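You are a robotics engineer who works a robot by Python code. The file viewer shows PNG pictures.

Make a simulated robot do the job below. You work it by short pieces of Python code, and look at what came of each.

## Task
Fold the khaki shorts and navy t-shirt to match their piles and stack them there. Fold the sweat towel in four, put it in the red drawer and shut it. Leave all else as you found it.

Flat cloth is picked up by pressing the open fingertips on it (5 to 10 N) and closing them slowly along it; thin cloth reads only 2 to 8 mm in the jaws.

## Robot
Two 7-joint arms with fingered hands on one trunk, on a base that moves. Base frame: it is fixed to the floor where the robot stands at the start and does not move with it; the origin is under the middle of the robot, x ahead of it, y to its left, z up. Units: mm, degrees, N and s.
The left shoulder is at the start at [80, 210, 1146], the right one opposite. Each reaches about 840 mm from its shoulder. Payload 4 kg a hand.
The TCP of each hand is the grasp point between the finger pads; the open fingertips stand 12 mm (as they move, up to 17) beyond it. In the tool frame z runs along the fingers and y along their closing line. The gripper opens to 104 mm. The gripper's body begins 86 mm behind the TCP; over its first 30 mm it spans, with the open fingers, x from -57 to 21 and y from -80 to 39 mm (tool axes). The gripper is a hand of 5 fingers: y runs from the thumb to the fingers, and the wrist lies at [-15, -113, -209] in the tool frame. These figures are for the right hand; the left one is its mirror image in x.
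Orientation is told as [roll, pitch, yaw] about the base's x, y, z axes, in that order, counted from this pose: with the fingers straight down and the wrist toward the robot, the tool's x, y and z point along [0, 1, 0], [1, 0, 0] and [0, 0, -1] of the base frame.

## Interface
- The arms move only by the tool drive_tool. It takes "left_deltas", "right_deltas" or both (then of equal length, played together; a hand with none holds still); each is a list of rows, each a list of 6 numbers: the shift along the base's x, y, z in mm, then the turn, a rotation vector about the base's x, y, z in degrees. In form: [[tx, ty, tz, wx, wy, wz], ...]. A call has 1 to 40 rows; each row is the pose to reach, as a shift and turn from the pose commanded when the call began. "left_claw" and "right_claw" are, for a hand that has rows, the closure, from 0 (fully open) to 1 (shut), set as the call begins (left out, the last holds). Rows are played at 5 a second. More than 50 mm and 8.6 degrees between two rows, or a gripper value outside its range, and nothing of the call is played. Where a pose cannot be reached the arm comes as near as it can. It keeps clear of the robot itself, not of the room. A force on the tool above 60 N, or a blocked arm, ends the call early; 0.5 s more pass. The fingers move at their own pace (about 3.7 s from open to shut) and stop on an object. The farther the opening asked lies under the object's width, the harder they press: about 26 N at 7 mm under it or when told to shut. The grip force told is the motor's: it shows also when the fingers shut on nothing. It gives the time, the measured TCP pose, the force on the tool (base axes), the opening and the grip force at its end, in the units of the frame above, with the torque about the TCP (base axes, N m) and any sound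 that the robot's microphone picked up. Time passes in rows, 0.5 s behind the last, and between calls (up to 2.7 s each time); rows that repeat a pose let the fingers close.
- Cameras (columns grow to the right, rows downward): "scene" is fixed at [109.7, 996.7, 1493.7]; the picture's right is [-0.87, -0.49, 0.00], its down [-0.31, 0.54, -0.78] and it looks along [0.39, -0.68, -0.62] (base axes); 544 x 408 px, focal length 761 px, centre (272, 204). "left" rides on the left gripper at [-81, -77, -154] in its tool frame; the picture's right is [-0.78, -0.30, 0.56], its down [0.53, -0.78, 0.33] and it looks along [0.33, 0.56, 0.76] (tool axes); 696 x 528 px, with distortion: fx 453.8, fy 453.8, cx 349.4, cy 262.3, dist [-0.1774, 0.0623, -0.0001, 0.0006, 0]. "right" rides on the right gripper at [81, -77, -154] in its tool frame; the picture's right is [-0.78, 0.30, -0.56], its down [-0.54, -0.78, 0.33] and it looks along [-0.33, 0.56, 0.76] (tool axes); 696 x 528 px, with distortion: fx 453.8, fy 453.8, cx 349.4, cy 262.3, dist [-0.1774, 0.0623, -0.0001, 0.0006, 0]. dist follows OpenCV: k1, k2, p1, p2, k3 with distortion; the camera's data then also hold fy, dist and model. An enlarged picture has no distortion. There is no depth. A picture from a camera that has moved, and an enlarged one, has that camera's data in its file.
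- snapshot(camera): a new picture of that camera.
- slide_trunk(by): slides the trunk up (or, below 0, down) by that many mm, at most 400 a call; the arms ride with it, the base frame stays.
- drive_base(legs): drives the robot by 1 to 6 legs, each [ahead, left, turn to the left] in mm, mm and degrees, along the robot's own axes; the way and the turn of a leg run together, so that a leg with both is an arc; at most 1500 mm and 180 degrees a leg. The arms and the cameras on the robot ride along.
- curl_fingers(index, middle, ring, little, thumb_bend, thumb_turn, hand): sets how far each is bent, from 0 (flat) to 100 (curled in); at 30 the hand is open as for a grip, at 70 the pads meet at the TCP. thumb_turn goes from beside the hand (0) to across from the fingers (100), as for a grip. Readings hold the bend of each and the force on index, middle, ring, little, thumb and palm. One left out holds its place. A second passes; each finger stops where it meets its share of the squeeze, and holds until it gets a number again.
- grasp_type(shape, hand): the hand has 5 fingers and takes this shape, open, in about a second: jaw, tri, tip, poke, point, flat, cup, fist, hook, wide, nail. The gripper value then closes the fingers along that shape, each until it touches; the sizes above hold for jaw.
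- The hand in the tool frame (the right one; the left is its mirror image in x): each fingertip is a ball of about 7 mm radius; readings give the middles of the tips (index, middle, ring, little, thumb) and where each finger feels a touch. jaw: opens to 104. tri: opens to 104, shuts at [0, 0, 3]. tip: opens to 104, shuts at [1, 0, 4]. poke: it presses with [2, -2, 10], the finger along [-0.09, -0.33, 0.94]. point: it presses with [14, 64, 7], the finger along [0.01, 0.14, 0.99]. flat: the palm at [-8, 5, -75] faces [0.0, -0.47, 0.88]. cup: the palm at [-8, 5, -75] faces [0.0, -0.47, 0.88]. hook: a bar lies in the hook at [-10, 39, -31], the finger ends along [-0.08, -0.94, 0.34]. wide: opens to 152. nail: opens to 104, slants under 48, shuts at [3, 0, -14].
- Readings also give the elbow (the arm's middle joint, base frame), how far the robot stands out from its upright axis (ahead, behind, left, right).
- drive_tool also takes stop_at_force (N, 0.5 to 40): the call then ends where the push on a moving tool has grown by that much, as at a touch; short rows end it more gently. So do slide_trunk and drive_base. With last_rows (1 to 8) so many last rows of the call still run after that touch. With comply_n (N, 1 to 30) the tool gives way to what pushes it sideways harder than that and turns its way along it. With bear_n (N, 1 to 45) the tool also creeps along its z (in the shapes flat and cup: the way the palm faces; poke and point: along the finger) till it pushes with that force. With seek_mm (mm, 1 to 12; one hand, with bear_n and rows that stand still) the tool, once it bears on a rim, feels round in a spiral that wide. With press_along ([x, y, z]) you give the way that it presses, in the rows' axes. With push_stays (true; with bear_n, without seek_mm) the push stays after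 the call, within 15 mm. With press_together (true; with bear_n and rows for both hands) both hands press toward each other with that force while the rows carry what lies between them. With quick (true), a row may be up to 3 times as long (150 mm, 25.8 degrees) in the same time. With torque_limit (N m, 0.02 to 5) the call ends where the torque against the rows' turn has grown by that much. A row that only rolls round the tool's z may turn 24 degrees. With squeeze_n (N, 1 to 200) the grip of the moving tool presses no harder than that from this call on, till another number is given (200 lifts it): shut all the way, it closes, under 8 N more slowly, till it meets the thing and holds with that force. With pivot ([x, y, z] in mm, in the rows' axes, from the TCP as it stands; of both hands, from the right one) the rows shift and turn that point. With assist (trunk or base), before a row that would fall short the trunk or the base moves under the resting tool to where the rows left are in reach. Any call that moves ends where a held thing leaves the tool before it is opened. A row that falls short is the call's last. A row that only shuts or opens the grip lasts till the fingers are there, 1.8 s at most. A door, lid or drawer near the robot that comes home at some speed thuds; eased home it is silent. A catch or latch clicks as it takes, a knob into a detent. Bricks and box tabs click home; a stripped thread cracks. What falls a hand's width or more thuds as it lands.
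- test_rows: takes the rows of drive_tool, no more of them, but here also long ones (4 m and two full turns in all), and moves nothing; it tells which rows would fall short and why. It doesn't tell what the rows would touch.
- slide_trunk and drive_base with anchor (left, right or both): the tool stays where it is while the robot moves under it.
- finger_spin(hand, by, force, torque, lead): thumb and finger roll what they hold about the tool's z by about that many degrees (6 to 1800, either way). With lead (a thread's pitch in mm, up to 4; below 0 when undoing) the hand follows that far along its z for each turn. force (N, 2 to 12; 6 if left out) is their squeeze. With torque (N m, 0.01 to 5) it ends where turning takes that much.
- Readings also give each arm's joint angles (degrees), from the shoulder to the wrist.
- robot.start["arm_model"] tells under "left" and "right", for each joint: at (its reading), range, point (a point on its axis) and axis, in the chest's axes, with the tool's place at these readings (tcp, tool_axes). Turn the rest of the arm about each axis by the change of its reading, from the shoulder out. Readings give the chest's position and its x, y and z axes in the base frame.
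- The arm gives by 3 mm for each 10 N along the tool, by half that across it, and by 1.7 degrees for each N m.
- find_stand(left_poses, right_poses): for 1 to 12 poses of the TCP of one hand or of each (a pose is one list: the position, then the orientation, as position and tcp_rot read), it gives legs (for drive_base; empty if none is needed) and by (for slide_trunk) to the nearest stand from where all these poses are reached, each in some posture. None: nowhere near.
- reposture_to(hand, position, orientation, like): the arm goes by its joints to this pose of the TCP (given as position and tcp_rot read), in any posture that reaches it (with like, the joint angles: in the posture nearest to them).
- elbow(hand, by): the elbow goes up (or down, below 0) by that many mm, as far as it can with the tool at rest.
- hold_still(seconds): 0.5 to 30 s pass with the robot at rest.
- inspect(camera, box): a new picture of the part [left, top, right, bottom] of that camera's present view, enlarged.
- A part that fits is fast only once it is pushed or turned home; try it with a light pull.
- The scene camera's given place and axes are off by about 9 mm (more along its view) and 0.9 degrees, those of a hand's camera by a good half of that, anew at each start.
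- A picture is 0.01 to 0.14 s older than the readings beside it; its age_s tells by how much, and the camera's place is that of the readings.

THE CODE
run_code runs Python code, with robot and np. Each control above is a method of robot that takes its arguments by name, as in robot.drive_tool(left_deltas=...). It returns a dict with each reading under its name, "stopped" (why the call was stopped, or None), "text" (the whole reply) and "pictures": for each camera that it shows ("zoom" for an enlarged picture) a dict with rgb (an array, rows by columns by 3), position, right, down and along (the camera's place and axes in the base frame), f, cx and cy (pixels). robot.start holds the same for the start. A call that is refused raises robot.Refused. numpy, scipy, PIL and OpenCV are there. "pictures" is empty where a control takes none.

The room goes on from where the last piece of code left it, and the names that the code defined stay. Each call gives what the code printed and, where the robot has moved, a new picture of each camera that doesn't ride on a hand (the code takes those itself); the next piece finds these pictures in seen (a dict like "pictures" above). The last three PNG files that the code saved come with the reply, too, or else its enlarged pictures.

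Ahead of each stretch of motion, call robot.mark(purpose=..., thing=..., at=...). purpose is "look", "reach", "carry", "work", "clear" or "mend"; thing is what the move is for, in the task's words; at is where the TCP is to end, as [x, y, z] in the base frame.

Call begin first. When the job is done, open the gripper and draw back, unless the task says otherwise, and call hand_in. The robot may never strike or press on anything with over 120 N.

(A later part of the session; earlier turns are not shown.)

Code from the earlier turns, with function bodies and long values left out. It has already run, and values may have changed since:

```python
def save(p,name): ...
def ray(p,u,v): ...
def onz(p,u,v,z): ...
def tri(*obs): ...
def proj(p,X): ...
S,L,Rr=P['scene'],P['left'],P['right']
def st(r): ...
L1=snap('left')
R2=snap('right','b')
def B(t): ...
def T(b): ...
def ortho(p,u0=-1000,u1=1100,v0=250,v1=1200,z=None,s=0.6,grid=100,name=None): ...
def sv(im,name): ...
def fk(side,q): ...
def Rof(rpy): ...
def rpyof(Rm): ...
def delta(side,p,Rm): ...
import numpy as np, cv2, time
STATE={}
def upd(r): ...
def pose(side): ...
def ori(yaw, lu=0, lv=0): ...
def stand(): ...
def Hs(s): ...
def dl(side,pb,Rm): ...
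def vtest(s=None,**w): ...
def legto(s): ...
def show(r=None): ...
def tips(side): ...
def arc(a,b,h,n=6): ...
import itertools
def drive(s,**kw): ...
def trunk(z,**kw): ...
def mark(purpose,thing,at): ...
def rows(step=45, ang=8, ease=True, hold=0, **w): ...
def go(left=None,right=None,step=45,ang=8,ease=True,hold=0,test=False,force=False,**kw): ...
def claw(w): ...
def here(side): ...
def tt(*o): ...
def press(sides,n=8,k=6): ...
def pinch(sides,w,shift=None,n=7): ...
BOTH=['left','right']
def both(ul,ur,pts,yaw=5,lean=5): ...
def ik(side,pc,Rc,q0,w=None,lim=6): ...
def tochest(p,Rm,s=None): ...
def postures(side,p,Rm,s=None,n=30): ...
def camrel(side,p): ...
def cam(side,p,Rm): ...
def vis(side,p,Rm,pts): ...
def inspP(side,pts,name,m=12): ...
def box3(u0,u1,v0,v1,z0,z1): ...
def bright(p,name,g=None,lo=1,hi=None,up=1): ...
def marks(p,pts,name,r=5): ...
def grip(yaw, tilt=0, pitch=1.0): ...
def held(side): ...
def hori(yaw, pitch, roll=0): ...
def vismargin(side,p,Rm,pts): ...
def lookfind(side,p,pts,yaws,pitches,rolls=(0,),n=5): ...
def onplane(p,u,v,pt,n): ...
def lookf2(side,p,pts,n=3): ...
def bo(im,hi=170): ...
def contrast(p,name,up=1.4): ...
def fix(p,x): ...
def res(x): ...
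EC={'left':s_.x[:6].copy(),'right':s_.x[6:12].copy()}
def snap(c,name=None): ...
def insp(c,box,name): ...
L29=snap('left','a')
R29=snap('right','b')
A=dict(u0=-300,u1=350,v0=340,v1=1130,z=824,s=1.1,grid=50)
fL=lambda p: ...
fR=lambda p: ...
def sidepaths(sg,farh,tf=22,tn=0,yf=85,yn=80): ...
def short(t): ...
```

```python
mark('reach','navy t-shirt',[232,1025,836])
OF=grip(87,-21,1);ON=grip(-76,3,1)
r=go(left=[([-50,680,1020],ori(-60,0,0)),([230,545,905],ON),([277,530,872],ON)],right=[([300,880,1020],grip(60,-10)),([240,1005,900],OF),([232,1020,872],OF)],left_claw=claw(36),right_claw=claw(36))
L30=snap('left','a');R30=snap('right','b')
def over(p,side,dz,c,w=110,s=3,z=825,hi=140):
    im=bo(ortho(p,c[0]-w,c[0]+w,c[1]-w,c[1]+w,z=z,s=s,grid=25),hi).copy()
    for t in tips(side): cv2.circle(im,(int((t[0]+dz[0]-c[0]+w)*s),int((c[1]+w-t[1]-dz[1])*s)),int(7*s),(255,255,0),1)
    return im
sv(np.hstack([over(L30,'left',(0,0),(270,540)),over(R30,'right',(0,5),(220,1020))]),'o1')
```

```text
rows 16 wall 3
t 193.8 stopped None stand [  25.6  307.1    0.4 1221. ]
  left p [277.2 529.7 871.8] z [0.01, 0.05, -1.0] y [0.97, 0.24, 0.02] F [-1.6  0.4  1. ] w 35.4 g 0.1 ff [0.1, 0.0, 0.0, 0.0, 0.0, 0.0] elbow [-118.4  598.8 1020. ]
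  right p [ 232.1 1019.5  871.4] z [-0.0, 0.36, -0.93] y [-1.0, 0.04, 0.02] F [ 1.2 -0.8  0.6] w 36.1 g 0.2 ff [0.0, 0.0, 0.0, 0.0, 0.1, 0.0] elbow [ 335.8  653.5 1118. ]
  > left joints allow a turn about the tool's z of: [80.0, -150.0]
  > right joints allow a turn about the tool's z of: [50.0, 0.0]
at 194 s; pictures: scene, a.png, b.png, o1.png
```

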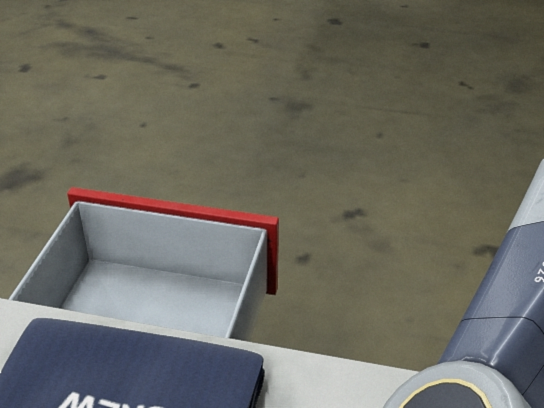

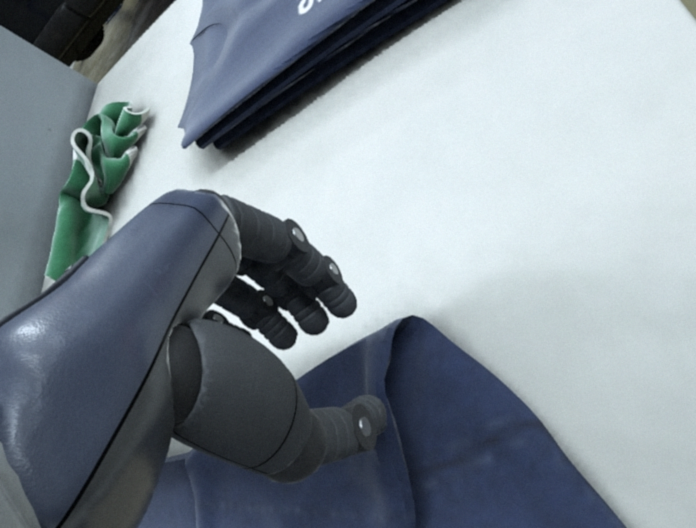

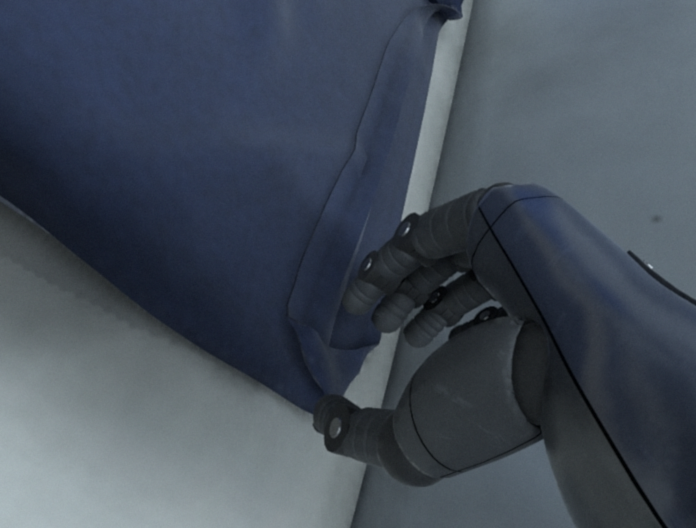

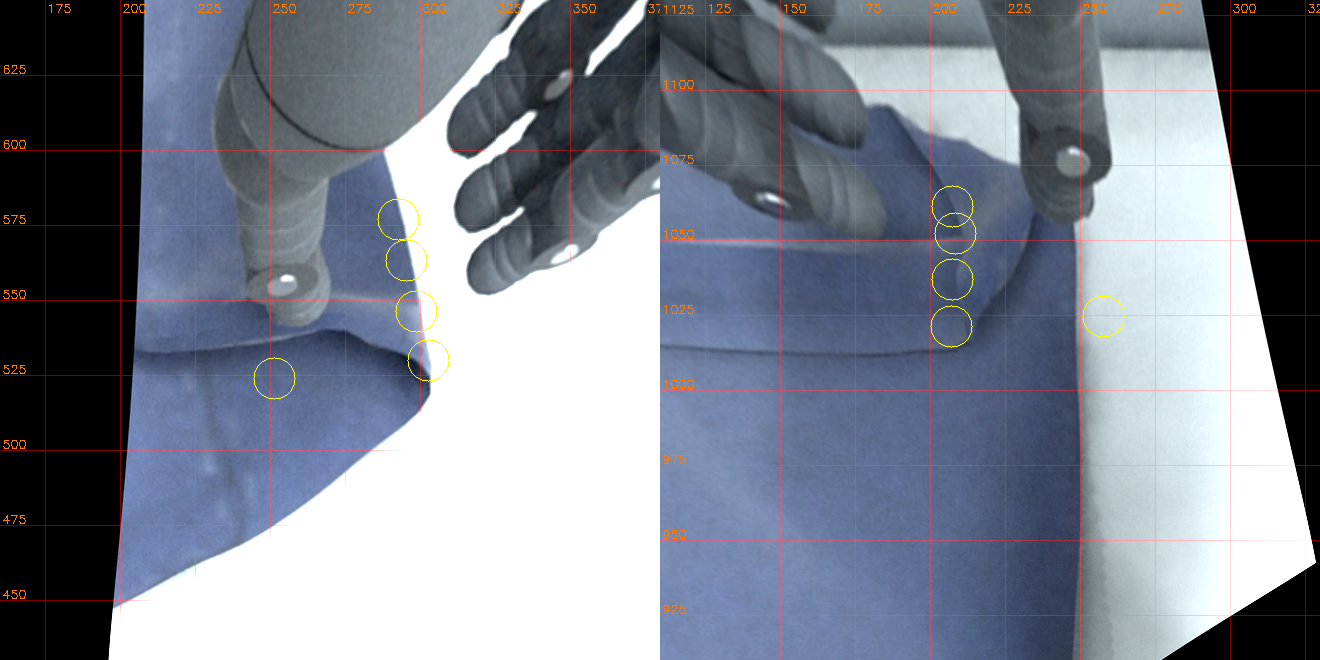

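```python
r=go(left=[([281,548,839],ON)],right=[([232,1028,839],OF)],step=20)
r=press(BOTH,8,6)
r=pinch(BOTH,36,shift={'left':[-17,-4,0],'right':[-17,0,0]},n=8);held('left');held('right')
L30=snap('left','a');R30=snap('right','b');contrast(L30,'a',1);contrast(R30,'b',1)
```

```text
2 rows: right hand would fall short: row 2 (row 2: joint 4 at its end (1 is at the shoulder); short by 14.0 mm and 0.0 degrees; the last pose is in reach with the trunk moved by -50.0 mm; with assist the robot looks for a place from which the rows are in reach)
Traceback (most recent call last):
  File "code74", line 1, in <module>
    r=go(left=[([281,548,839],ON)],right=[([232,1028,839],OF)],step=20)
RuntimeError: not in reach
at 194 s; pictures: scene
```

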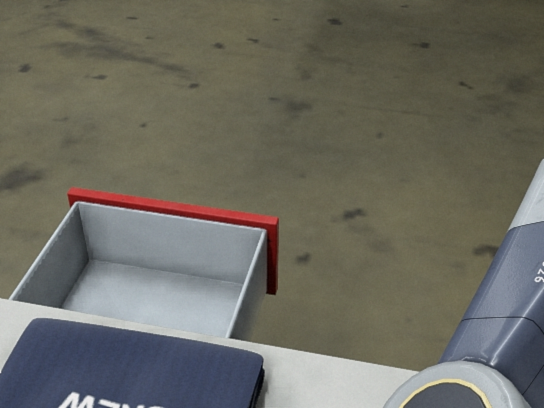

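```python
OF=grip(76,-23,1)
print(vtest(left=[([281,548,832],ON),([170,548,920],ON),([60,548,845],ON)],right=[([232,1026,830],OF),([170,1026,885],OF),([105,1026,840],OF)]))
r=go(left=[([281,548,839],ON)],right=[([232,1026,839],OF)],step=20)
r=press(BOTH,8,6)
r=pinch(BOTH,36,shift={'left':[-17,-4,0],'right':[-17,3,0]},n=8);held('left');held('right')
L30=snap('left','a');R30=snap('right','b');contrast(L30,'a',1);contrast(R30,'b',1)
```

```text
every row is in reach
rows 2 wall 14
t 195.4 stopped None stand [  25.6  307.1    0.4 1221. ]
  left p [281.4 547.3 838.8] z [0.0, 0.06, -1.0] y [0.97, 0.24, 0.02] F [-2.3  1.4  1.7] w 35.4 g 0.1 ff [0.1, 0.0, 0.0, 0.0, 0.0, 0.1] elbow [-123.3  593.  1012. ]
  right p [ 231.6 1025.5  839.5] z [0.08, 0.38, -0.92] y [-0.97, 0.24, 0.01] F [1.2 0.1 1.7] w 36.1 g 0.0 ff [0.1, 0.1, 0.0, 0.0, 0.0, 0.0] elbow [ 349.4  633.5 1087. ]
  > left joints allow a turn about the tool's z of: [80.0, -140.0]
  > right joints allow a turn about the tool's z of: [30.0, -10.0]
t 197.1 stopped None stand [  25.6  307.1    0.4 1221.1]
  left p [281.3 547.2 835.3] z [0.0, 0.06, -1.0] y [0.97, 0.24, 0.02] F [-0.   0.3  6.6] w 37.3 g 0.0 ff [0.0, 0.0, 0.0, 0.0, 0.0, 0.0] elbow [-123.6  592.1 1011. ]
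  right p [ 230.8 1025.9  835.6] z [0.07, 0.38, -0.92] y [-0.97, 0.24, 0.02] F [ 1.2 -1.7  7.8] w 36.1 g 0.1 ff [0.1, 0.0, 0.0, 0.0, 0.1, 0.0] elbow [ 344.7  635.  1086. ]
  > left joints allow a turn about the tool's z of: [80.0, -140.0]
  > right joints allow a turn about the tool's z of: [30.0, -10.0]
wall 47
t 199.4 stopped None stand [  25.6  307.1    0.4 1221.1]
  left p [264.6 543.4 835.2] z [0.0, 0.06, -1.0] y [0.97, 0.24, 0.02] F [-0.3  0.1  8. ] w 0.0 g 26.2 ff [0.0, 0.0, 0.1, 0.0, 0.1, 0.0] elbow [-139.4  588.6 1004. ]
  right p [ 213.6 1029.6  835.3] z [0.08, 0.39, -0.92] y [-0.97, 0.24, 0.02] F [0.5 0.  8.3] w 0.0 g 26.0 ff [0.0, 0.1, 0.1, 0.1, 0.0, 0.1] elbow [ 335.7  639.9 1087. ]
  > left joints allow a turn about the tool's z of: [80.0, -160.0]
  > right joints allow a turn about the tool's z of: [30.0, -10.0]
left tip gap index/middle to thumb [16.2 14.8]
right tip gap index/middle to thumb [4.2 3.8]
at 200 s; pictures: scene, a.png, b.png
```

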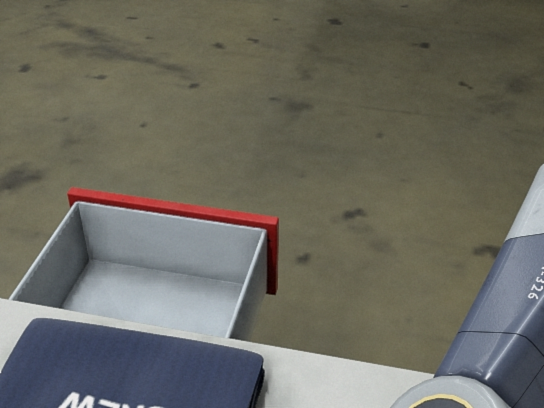

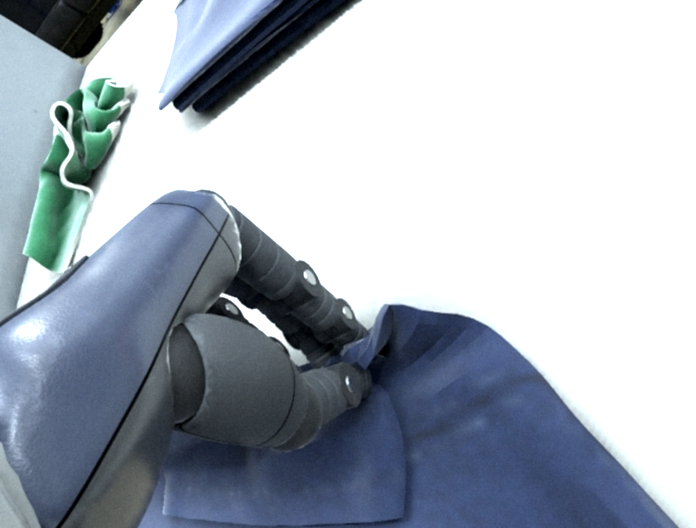

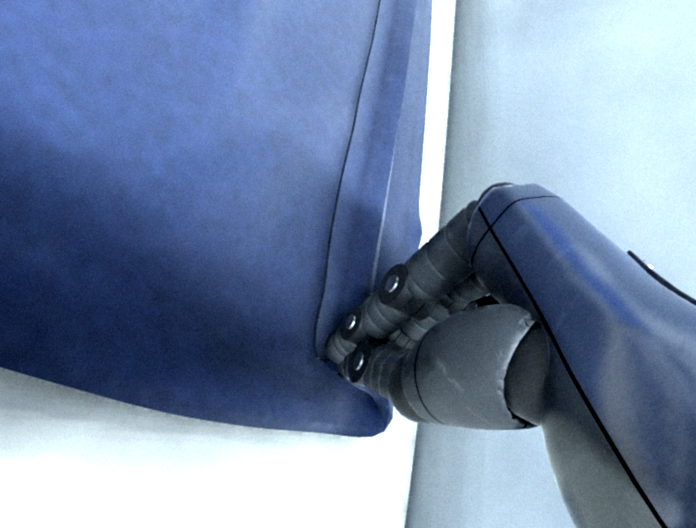

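```python
mark('mend','navy t-shirt',[226,1026,836])
r=go(right=[([222,1020,862],OF)],step=20)
r=robot.grasp_type(shape='tip',hand='right');show(r);print(STATE['right_fingertips'])
OF=grip(76,-23,2.5)
r=go(right=[([224,1024,856],OF)],hold=11,right_claw=claw(38));print(STATE['right_fingertips'],tips('right'))
R30=snap('right','b');sv(over(R30,'right',(0,2),(220,1020)),'o1')
```

```text
rows 2 wall 37
t 201.2 stopped None stand [  25.6  307.1    0.4 1221. ]
  left p [264.6 544.7 835.3] z [0.0, 0.06, -1.0] y [0.97, 0.24, 0.02] F [-0.5  0.5  8.3] w 0.0 g 25.8 ff [0.0, 0.0, 0.0, 0.0, 0.0, 0.0] elbow [-140.3  588.9 1004. ]
  right p [ 223.5 1019.8  856.3] z [0.08, 0.38, -0.92] y [-0.97, 0.24, 0.01] F [-0.4  0.2 -0.7] w 0.0 g 3.0 ff [0.0, 0.0, 0.1, 0.0, 0.1, 0.0] elbow [ 360.3  628.  1086. ]
  > right joints allow a turn about the tool's z of: [80.0, -20.0]
t 202.2 stopped None stand [  25.6  307.1    0.4 1221. ]
  left p [264.7 544.7 835.3] z [0.0, 0.06, -1.0] y [0.97, 0.24, 0.02] F [-0.5  0.8  8.3] w 0.0 g 26.2 ff [0.0, 0.0, 0.0, 0.0, 0.0, 0.0] elbow [-140.3  588.9 1004. ]
  right p [ 223.1 1019.9  856.8] z [0.08, 0.38, -0.92] y [-0.97, 0.24, 0.01] F [-0.4  0.  -0.7] w 94.3 g 0.0 ff [0.0, 0.0, 0.1, 0.1, 0.0, 0.1] elbow [ 360.3  628.  1086. ]
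[[1.4, 56.4, 3.3], [-7.4, -5.5, -43.8], [-25.0, -8.0, -54.7], [-35.9, -9.0, -59.2], [0.4, -56.8, 2.3]]
rows 12 wall 61
t 205.0 stopped None stand [  25.6  307.1    0.4 1221. ]
  left p [264.7 544.7 835.3] z [0.0, 0.06, -1.0] y [0.97, 0.24, 0.02] F [-0.5  0.7  8.4] w 0.0 g 25.7 ff [0.0, 0.0, 0.1, 0.1, 0.0, 0.0] elbow [-140.3  588.9 1004. ]
  right p [ 223.9 1023.7  855.9] z [0.06, 0.39, -0.92] y [-0.97, 0.24, 0.04] F [ 0.3 -0.8  0.2] w 36.1 g 0.0 ff [0.0, 0.1, 0.0, 0.0, 0.0, 0.1] elbow [ 357.4  628.9 1085. ]
  > right joints allow a turn about the tool's z of: [40.0, -10.0]
[[-0.1, 25.5, 4.4], [-8.1, -3.8, -47.3], [-24.2, -7.0, -54.4], [-36.8, -8.0, -61.7], [0.1, -27.2, 2.4]] [[ 199.4 1031.6  852.8]
 [ 226.6 1011.5  902.4]
 [ 233.  1022.3  915.1]
 [ 236.4 1030.4  926.8]
 [ 250.4 1018.1  852.7]]
at 205 s; pictures: scene, b.png, o1.png
```

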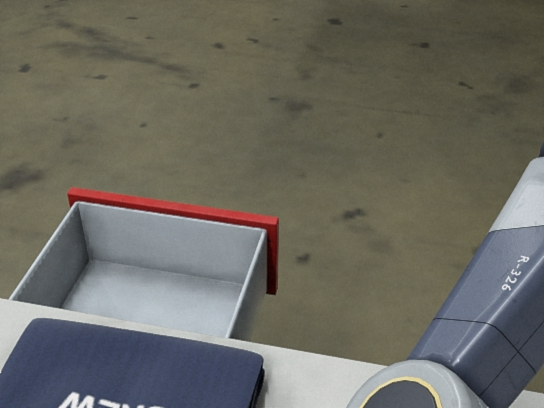

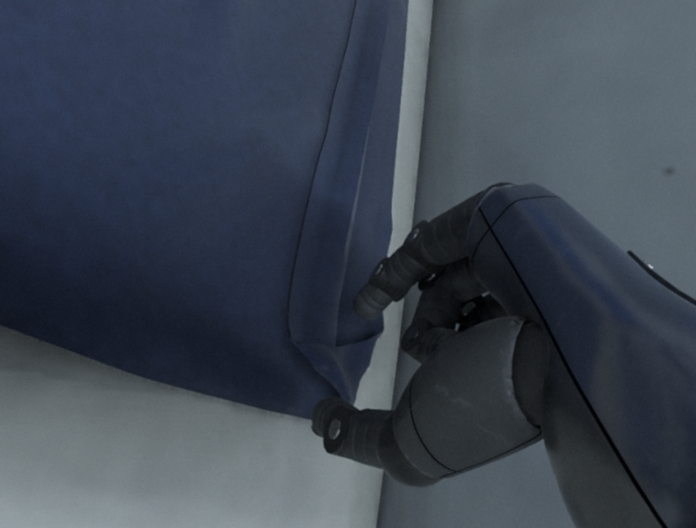

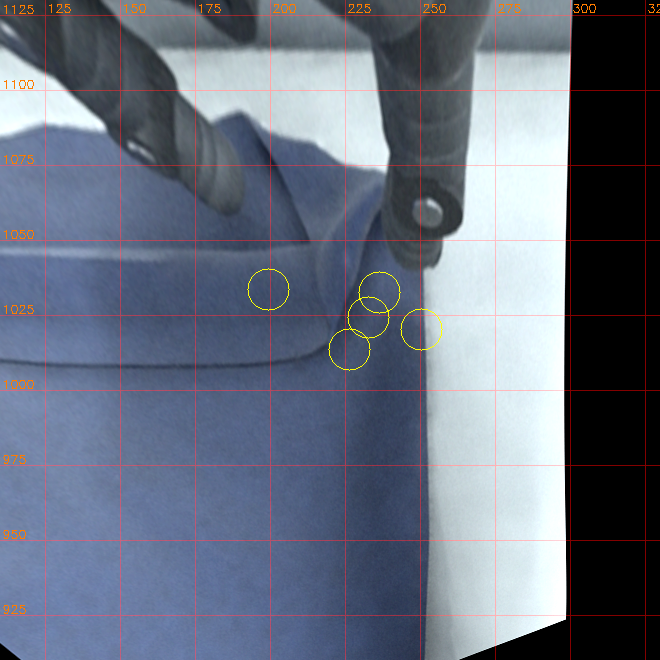

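```python
OF=grip(76,-23,4.5)
r=go(right=[([221,1026,838],OF)],step=20)
r=press(['right'],8,6);print(tips('right')[[0,4]])
r=pinch(['right'],38,shift={'right':[-15,3,0]},n=8);held('right')
Zd=insp('right',[250,250,450,470],'z2');contrast(Zd,'z2',1)
```

```text
rows 1 wall 17
t 205.8 stopped None stand [  25.6  307.1    0.4 1221. ]
  left p [264.7 544.6 835.3] z [0.0, 0.06, -1.0] y [0.97, 0.24, 0.02] F [-0.5  1.   8.3] w 0.0 g 26.0 ff [0.1, 0.1, 0.0, 0.0, 0.0, 0.1] elbow [-139.4  588.6 1004. ]
  right p [ 220.7 1026.3  838.5] z [0.01, 0.39, -0.92] y [-0.97, 0.22, 0.08] F [ 1.2 -2.7 -0.8] w 36.1 g 0.0 ff [0.0, 0.0, 0.0, 0.0, 0.1, 0.0] elbow [ 343.1  633.4 1081. ]
  > right joints allow a turn about the tool's z of: [40.0, -10.0]
t 207.6 stopped None stand [  25.6  307.1    0.4 1221.1]
  left p [264.5 544.5 835.3] z [0.0, 0.06, -1.0] y [0.97, 0.24, 0.02] F [0.  1.1 7.9] w 0.0 g 25.8 ff [0.0, 0.0, 0.0, 0.1, 0.0, 0.1] elbow [-140.3  588.9 1004. ]
  right p [ 220.6 1027.3  834.8] z [0.02, 0.4, -0.92] y [-0.97, 0.22, 0.08] F [ 2.  -3.2  7.4] w 36.8 g 0.1 ff [0.0, 0.1, 0.0, 0.1, 7.0, 0.0] elbow [ 339.3  634.6 1081. ]
  > right joints allow a turn about the tool's z of: [40.0, -10.0]
[[ 195.9 1034.9  832.8]
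 [ 247.3 1023.2  830.3]]
wall 55
t 209.9 stopped None stand [  25.6  307.1    0.4 1221.1]
  left p [264.7 544.6 835.3] z [0.0, 0.06, -1.0] y [0.97, 0.24, 0.02] F [-0.3  1.1  8. ] w 0.0 g 25.7 ff [0.0, 0.0, 0.0, 0.1, 0.0, 0.0] elbow [-140.3  588.9 1004. ]
  right p [ 206.5 1030.6  833.6] z [0.02, 0.4, -0.92] y [-0.97, 0.22, 0.08] F [ 4.3 -1.7  6.7] w 0.0 g 25.6 ff [0.0, 0.1, 0.0, 0.1, 1.9, 0.1] elbow [ 330.   638.5 1081. ]
  > right joints allow a turn about the tool's z of: [40.0, -10.0]
right tip gap index/middle to thumb [13.9  6.6]
at 210 s; pictures: scene, z2.png
```

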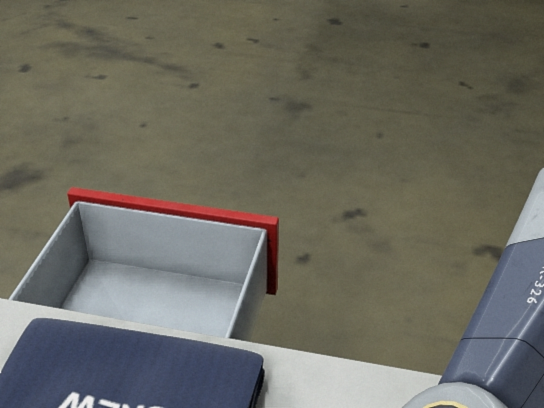

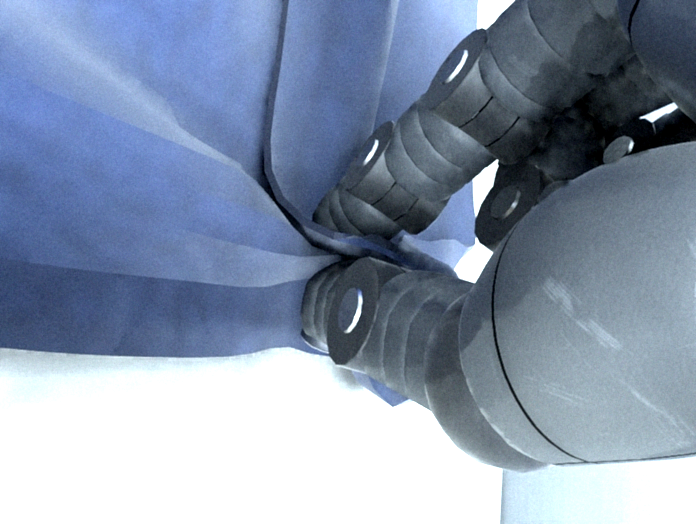

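```python
mark('work','navy t-shirt',[86,544,848])
OF2=grip(72,-24,-6)
Lw=[([238,544,878],ON),([175,544,912],ON),([115,544,885],ON),([86,544,848],ON)]
Rw=[([192,1030,860],OF),([168,1030,874],OF),([148,1030,862],OF2),([136,1028,843],OF2)]
print(vtest(left=Lw+[([50,544,846],ON)],right=Rw+[([100,1028,842],OF2)]))
r=go(left=Lw,right=Rw,step=22);held('left');held('right')
L31=snap('left','a');R31=snap('right','b');contrast(L31,'a',1);contrast(R31,'b',1)
sv(np.hstack([over(L31,'left',(0,0),(130,520)),over(R31,'right',(0,0),(120,1000))]),'o1')
```

```text
every row is in reach
rows 12 wall 66
t 213.4 stopped None stand [  25.6  307.1    0.4 1221. ]
  left p [ 85.6 543.8 844.4] z [0.01, 0.05, -1.0] y [0.97, 0.24, 0.02] F [-0.5  1.8  0.1] w 0.0 g 25.5 ff [0.1, 0.1, 0.1, 0.0, 0.0, 0.0] elbow [-325.   537.8 1004. ]
  right p [ 135.1 1026.6  839. ] z [0.22, 0.35, -0.91] y [-0.94, 0.33, -0.1] F [ 1.  -0.3  1.4] w 0.0 g 11.7 ff [0.1, 0.1, 0.0, 0.0, 0.1, 0.0] elbow [ 310.5  649.9 1090. ]
  > left joints allow a turn about the tool's z of: [220.0, -130.0]
  > right joints allow a turn about the tool's z of: [20.0, -20.0]
left tip gap index/middle to thumb [16.3 14.5]
right tip gap index/middle to thumb [14.   8.7]
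at 213 s; pictures: scene, a.png, b.png, o1.png
```

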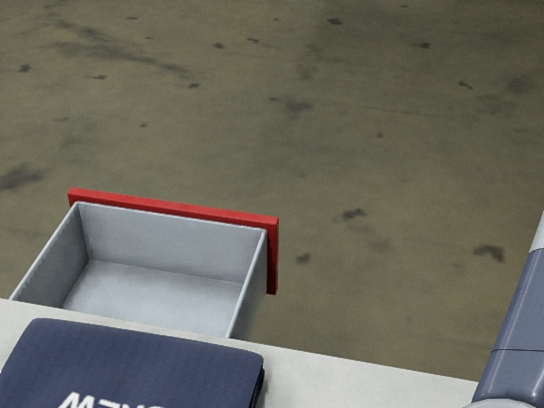

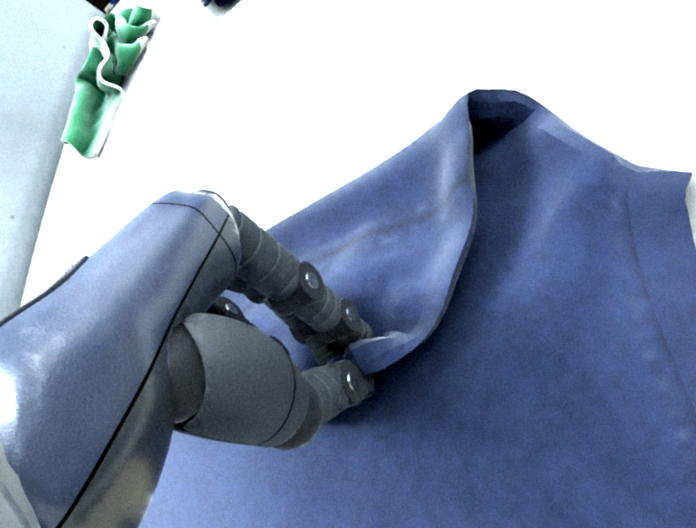

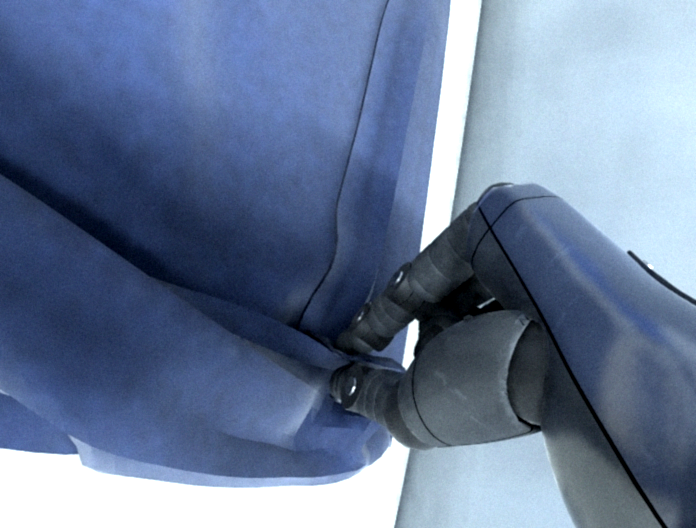

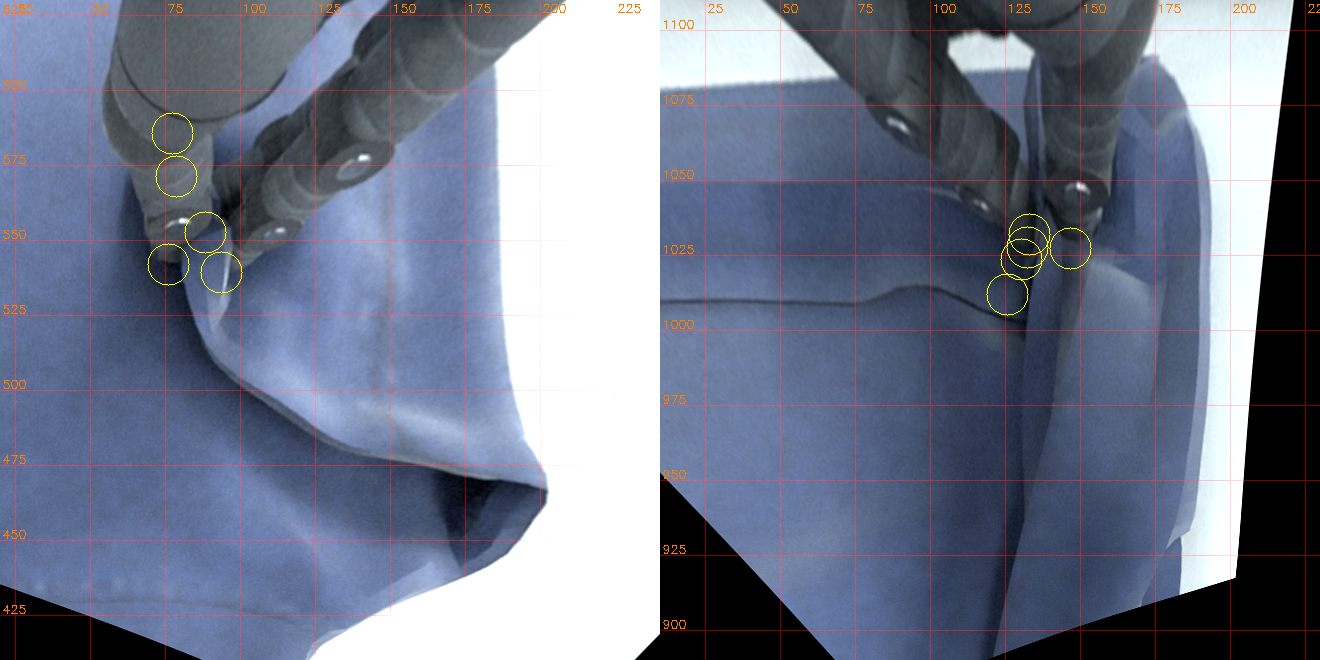

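```python
r=go(left=[([66,546,846],ON)],right=[([112,1028,846],OF2)],step=12)
r=go(left=[([36,546,843],ON),([30,546,880],ON)],right=[([82,1026,842],OF2),([80,1020,885],OF2)],step=6,ease=False,left_claw=claw(30),right_claw=claw(30))
L31=snap('left','a');R31=snap('right','b');contrast(L31,'a',1.2);contrast(R31,'b',1.2)
sv(np.hstack([over(L31,'left',(0,0),(110,520),w=130,s=2.5),over(R31,'right',(0,0),(110,980),w=130,s=2.5)]),'o1')
```

```text
rows 4 wall 38
t 215.3 stopped None stand [  25.6  307.1    0.4 1220.7]
  left p [ 65.8 545.6 845.8] z [0.01, 0.05, -1.0] y [0.97, 0.24, 0.02] F [1.3 0.8 0.6] w 0.0 g 26.1 ff [0.0, 0.0, 0.0, 0.1, 0.0, 0.1] elbow [-347.1  534.3 1018. ]
  right p [ 112.2 1027.9  845.7] z [0.22, 0.35, -0.91] y [-0.94, 0.33, -0.1] F [ 1.1  1.5 -0.2] w 0.0 g 11.8 ff [0.0, 0.0, 0.0, 0.1, 0.0, 0.1] elbow [ 300.   656.3 1097. ]
  > left joints allow a turn about the tool's z of: [230.0, -130.0]
  > right joints allow a turn about the tool's z of: [20.0, -20.0]
rows 13 wall 37
t 218.2 stopped None stand [  25.6  307.1    0.4 1220.8]
  left p [ 29.5 546.2 879.5] z [-0.0, 0.06, -1.0] y [0.97, 0.24, 0.01] F [-1.3  1.  -1.5] w 31.1 g 0.0 ff [0.0, 0.0, 0.0, 0.0, 0.1, 0.0] elbow [-380.9  533.3 1050. ]
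  right p [  80.5 1019.8  884.6] z [0.23, 0.35, -0.91] y [-0.94, 0.33, -0.11] F [-0.2 -0.4 -1. ] w 30.4 g 0.1 ff [0.0, 0.1, 0.0, 0.1, 0.0, 0.0] elbow [ 298.6  662.  1111. ]
  > left joints allow a turn about the tool's z of: [230.0, -90.0]
  > right joints allow a turn about the tool's z of: [130.0, -20.0]
at 218 s; pictures: scene, a.png, b.png, o1.png
```

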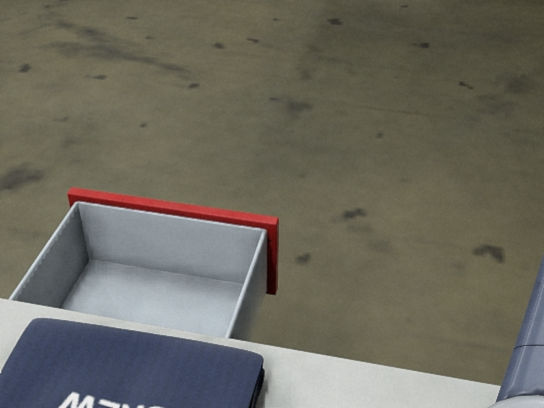

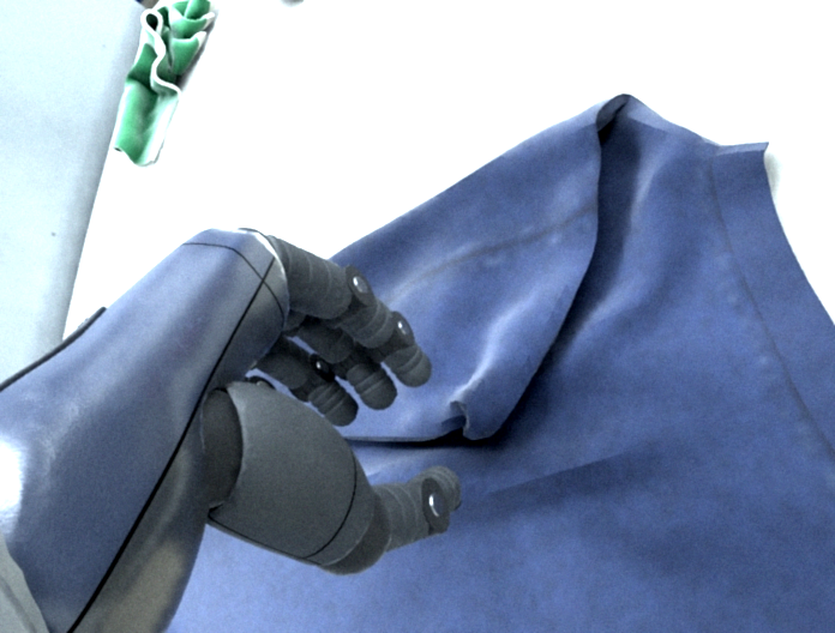

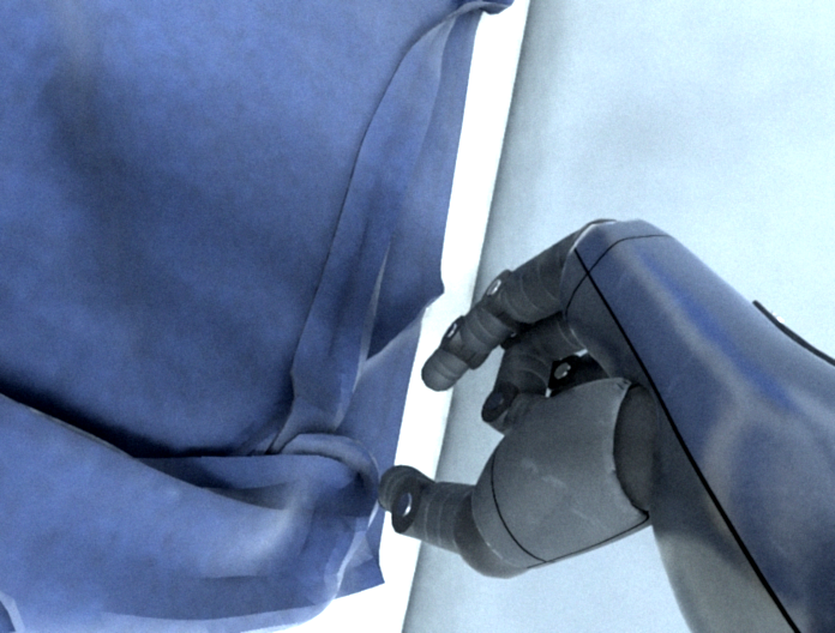

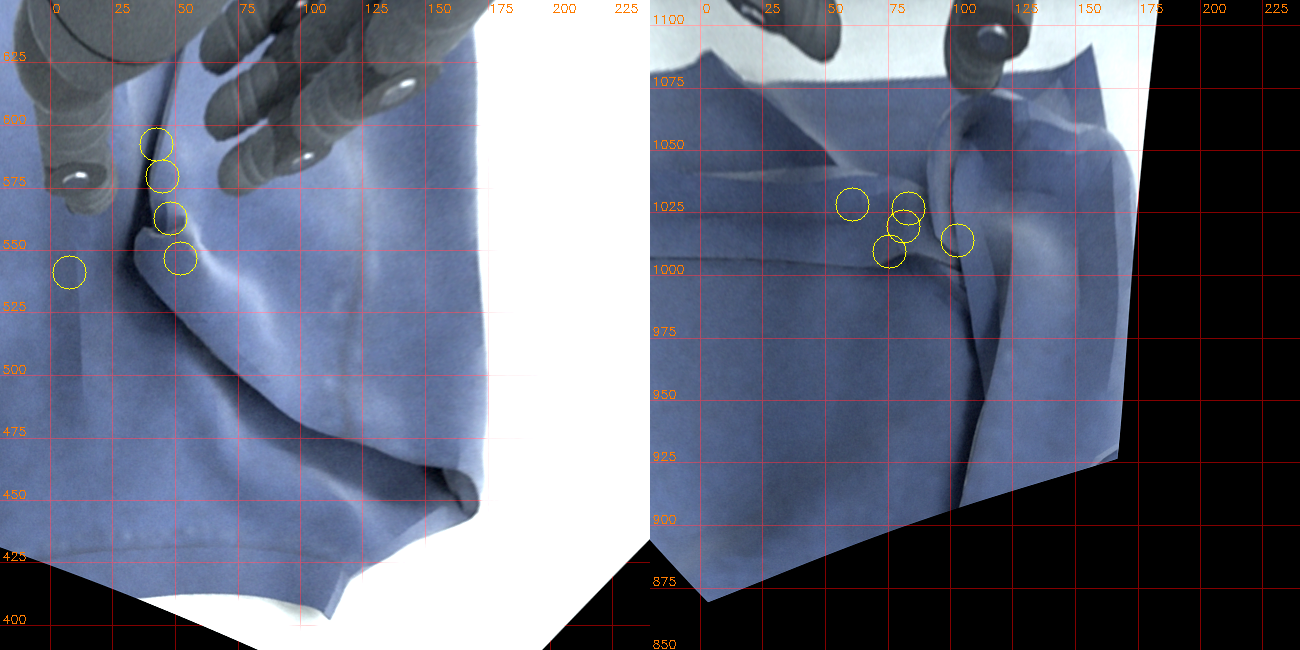

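```python
mark('reach','navy t-shirt',[-180,1020,836])
r=go(left=[([-40,600,960],ON),([-130,800,1020],ori(-75,0,5))],right=[([120,960,960],grip(72,-15,0)),([200,720,1030],ori(65,0,0))])
L32=snap('left','a');R32=snap('right','b');contrast(L32,'a',1.3);contrast(R32,'b',1.3)
A=dict(u0=-280,u1=260,v0=380,v1=1130,z=826,s=1.25,grid=50)
sv(bo(np.hstack([ortho(L32,**A),ortho(R32,**A)]),150),'o1')
```

```text
rows 10 wall 3
t 221.3 stopped None stand [  25.6  307.1    0.4 1220.1]
  left p [-129.1  799.4 1020. ] z [0.01, 0.09, -1.0] y [0.97, 0.26, 0.03] F [-1.   1.2 -0.7] w 31.1 g 0.0 ff [0.0, 0.0, 0.0, 0.0, 0.1, 0.1] elbow [-438.6  539.9 1183. ]
  right p [ 199.7  719.7 1030.1] z [0.0, 0.0, -1.0] y [-0.9, 0.43, -0.0] F [-0.  -1.1  0.2] w 30.4 g 0.0 ff [0.1, 0.0, 0.0, 0.0, 0.0, 0.1] elbow [ 493.1  490.  1099. ]
  > left joints allow a turn about the tool's z of: [140.0, -190.0]
  > right joints allow a turn about the tool's z of: [160.0, -170.0]
at 221 s; pictures: scene, a.png, b.png, o1.png
```

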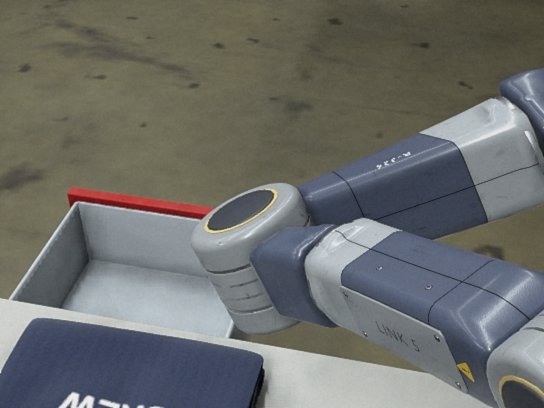

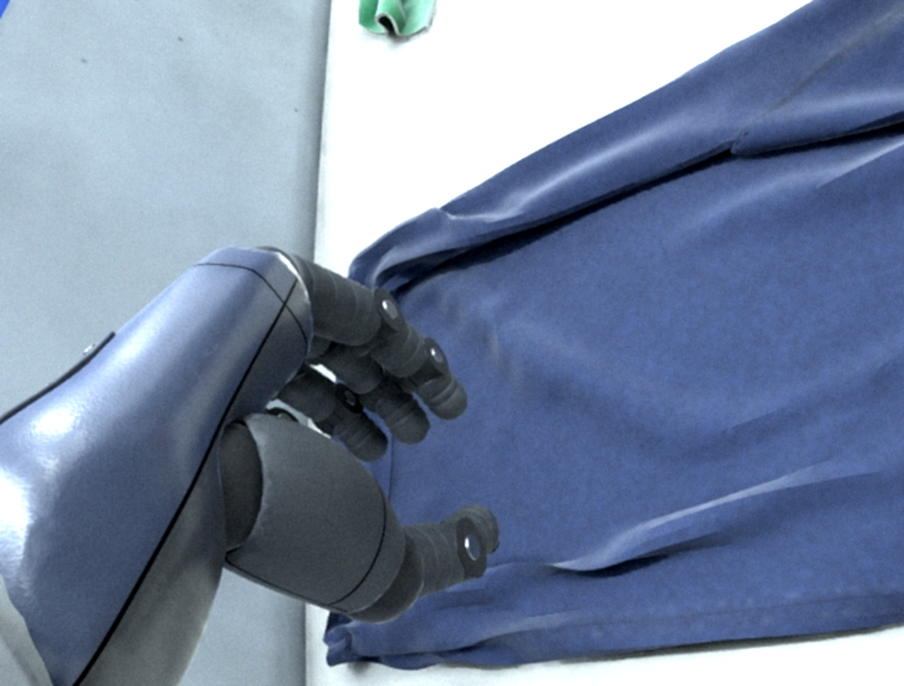

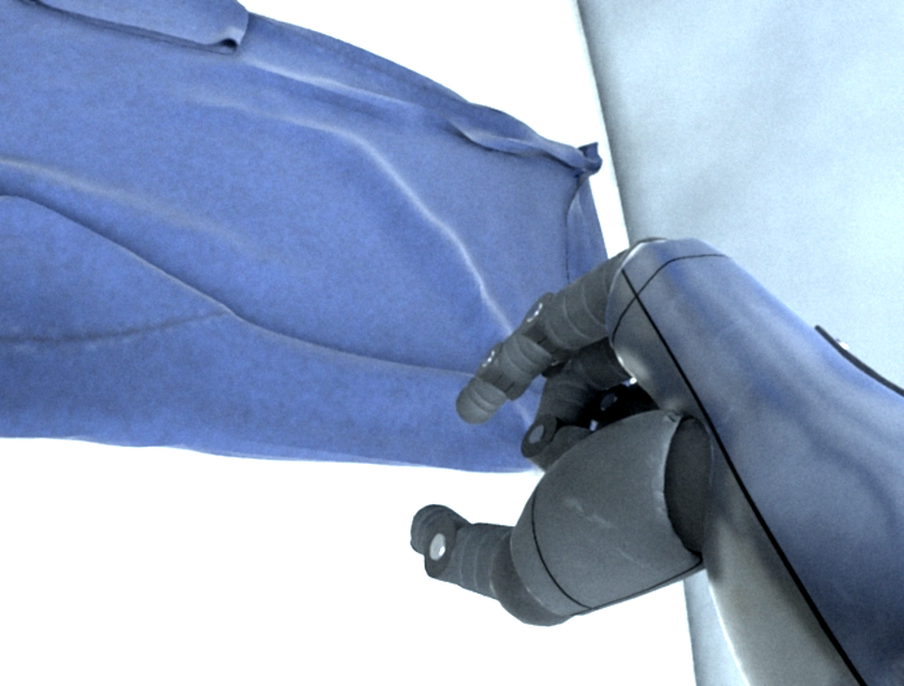

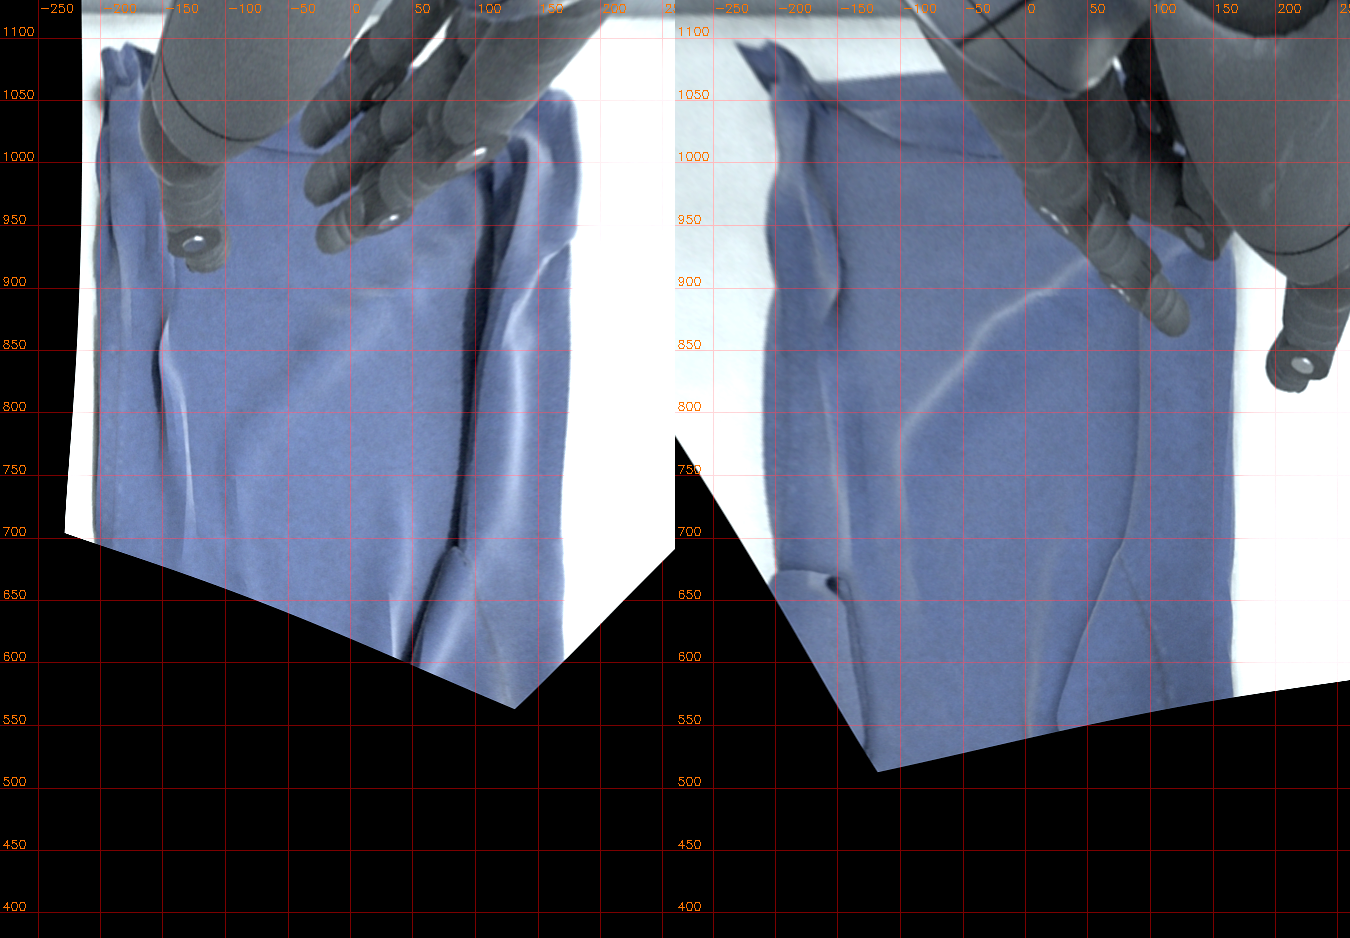

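```python
r=robot.grasp_type(shape='tip',hand='left');upd(r)
OF=grip(-78,23,5.5);ON=grip(80,-3,-1)
print(vtest(left=[([-182,1015,900],OF),([-182,1022,830],OF),([-100,1022,885],OF),([-20,1022,840],OF)],right=[([-205,530,872],ON),([-205,530,832],ON),([-100,530,915],ON),([25,530,843],ON)]))
r=go(left=[([-170,950,960],OF),([-182,1010,900],OF),([-182,1018,880],OF)],right=[([30,600,960],ori(75)),([-170,540,900],ON),([-205,530,872],ON)],left_claw=claw(34),right_claw=claw(34),hold=2)
L33=snap('left','a');R33=snap('right','b');contrast(L33,'a',1.2);contrast(R33,'b',1.2)
sv(np.hstack([over(L33,'left',(0,4),(-170,1020),z=830),over(R33,'right',(0,0),(-190,530))]),'o1');print(tips('left')[[0,4]],tips('right')[[0,4]])
```

```text
every row is in reach
rows 14 wall 4
t 226.0 stopped None stand [  25.6  307.1    0.4 1220.4]
  left p [-182.4 1018.2  880.2] z [0.01, 0.4, -0.92] y [0.98, 0.19, 0.09] F [-2.  -0.3  0.8] w 35.0 g 0.0 ff [0.0, 0.0, 0.1, 0.0, 0.1, 0.0] elbow [-324.7  625.7 1107. ]
  right p [-205.1  530.   871.9] z [0.03, 0.05, -1.0] y [-0.98, 0.17, -0.02] F [ 1.2 -1.  -0.1] w 33.6 g 0.2 ff [0.2, 0.0, 0.1, 0.0, 0.0, 0.0] elbow [ 180.8  617.2 1033. ]
  > left joints allow a turn about the tool's z of: [20.0, -40.0]
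  > right joints allow a turn about the tool's z of: [150.0, -100.0]
[[-159.2 1024.2  878.5]
 [-206.9 1014.5  875.3]] [[-228.3  534.8  866.4]
 [-180.2  525.8  869.3]]
at 226 s; pictures: scene, a.png, b.png, o1.png
```

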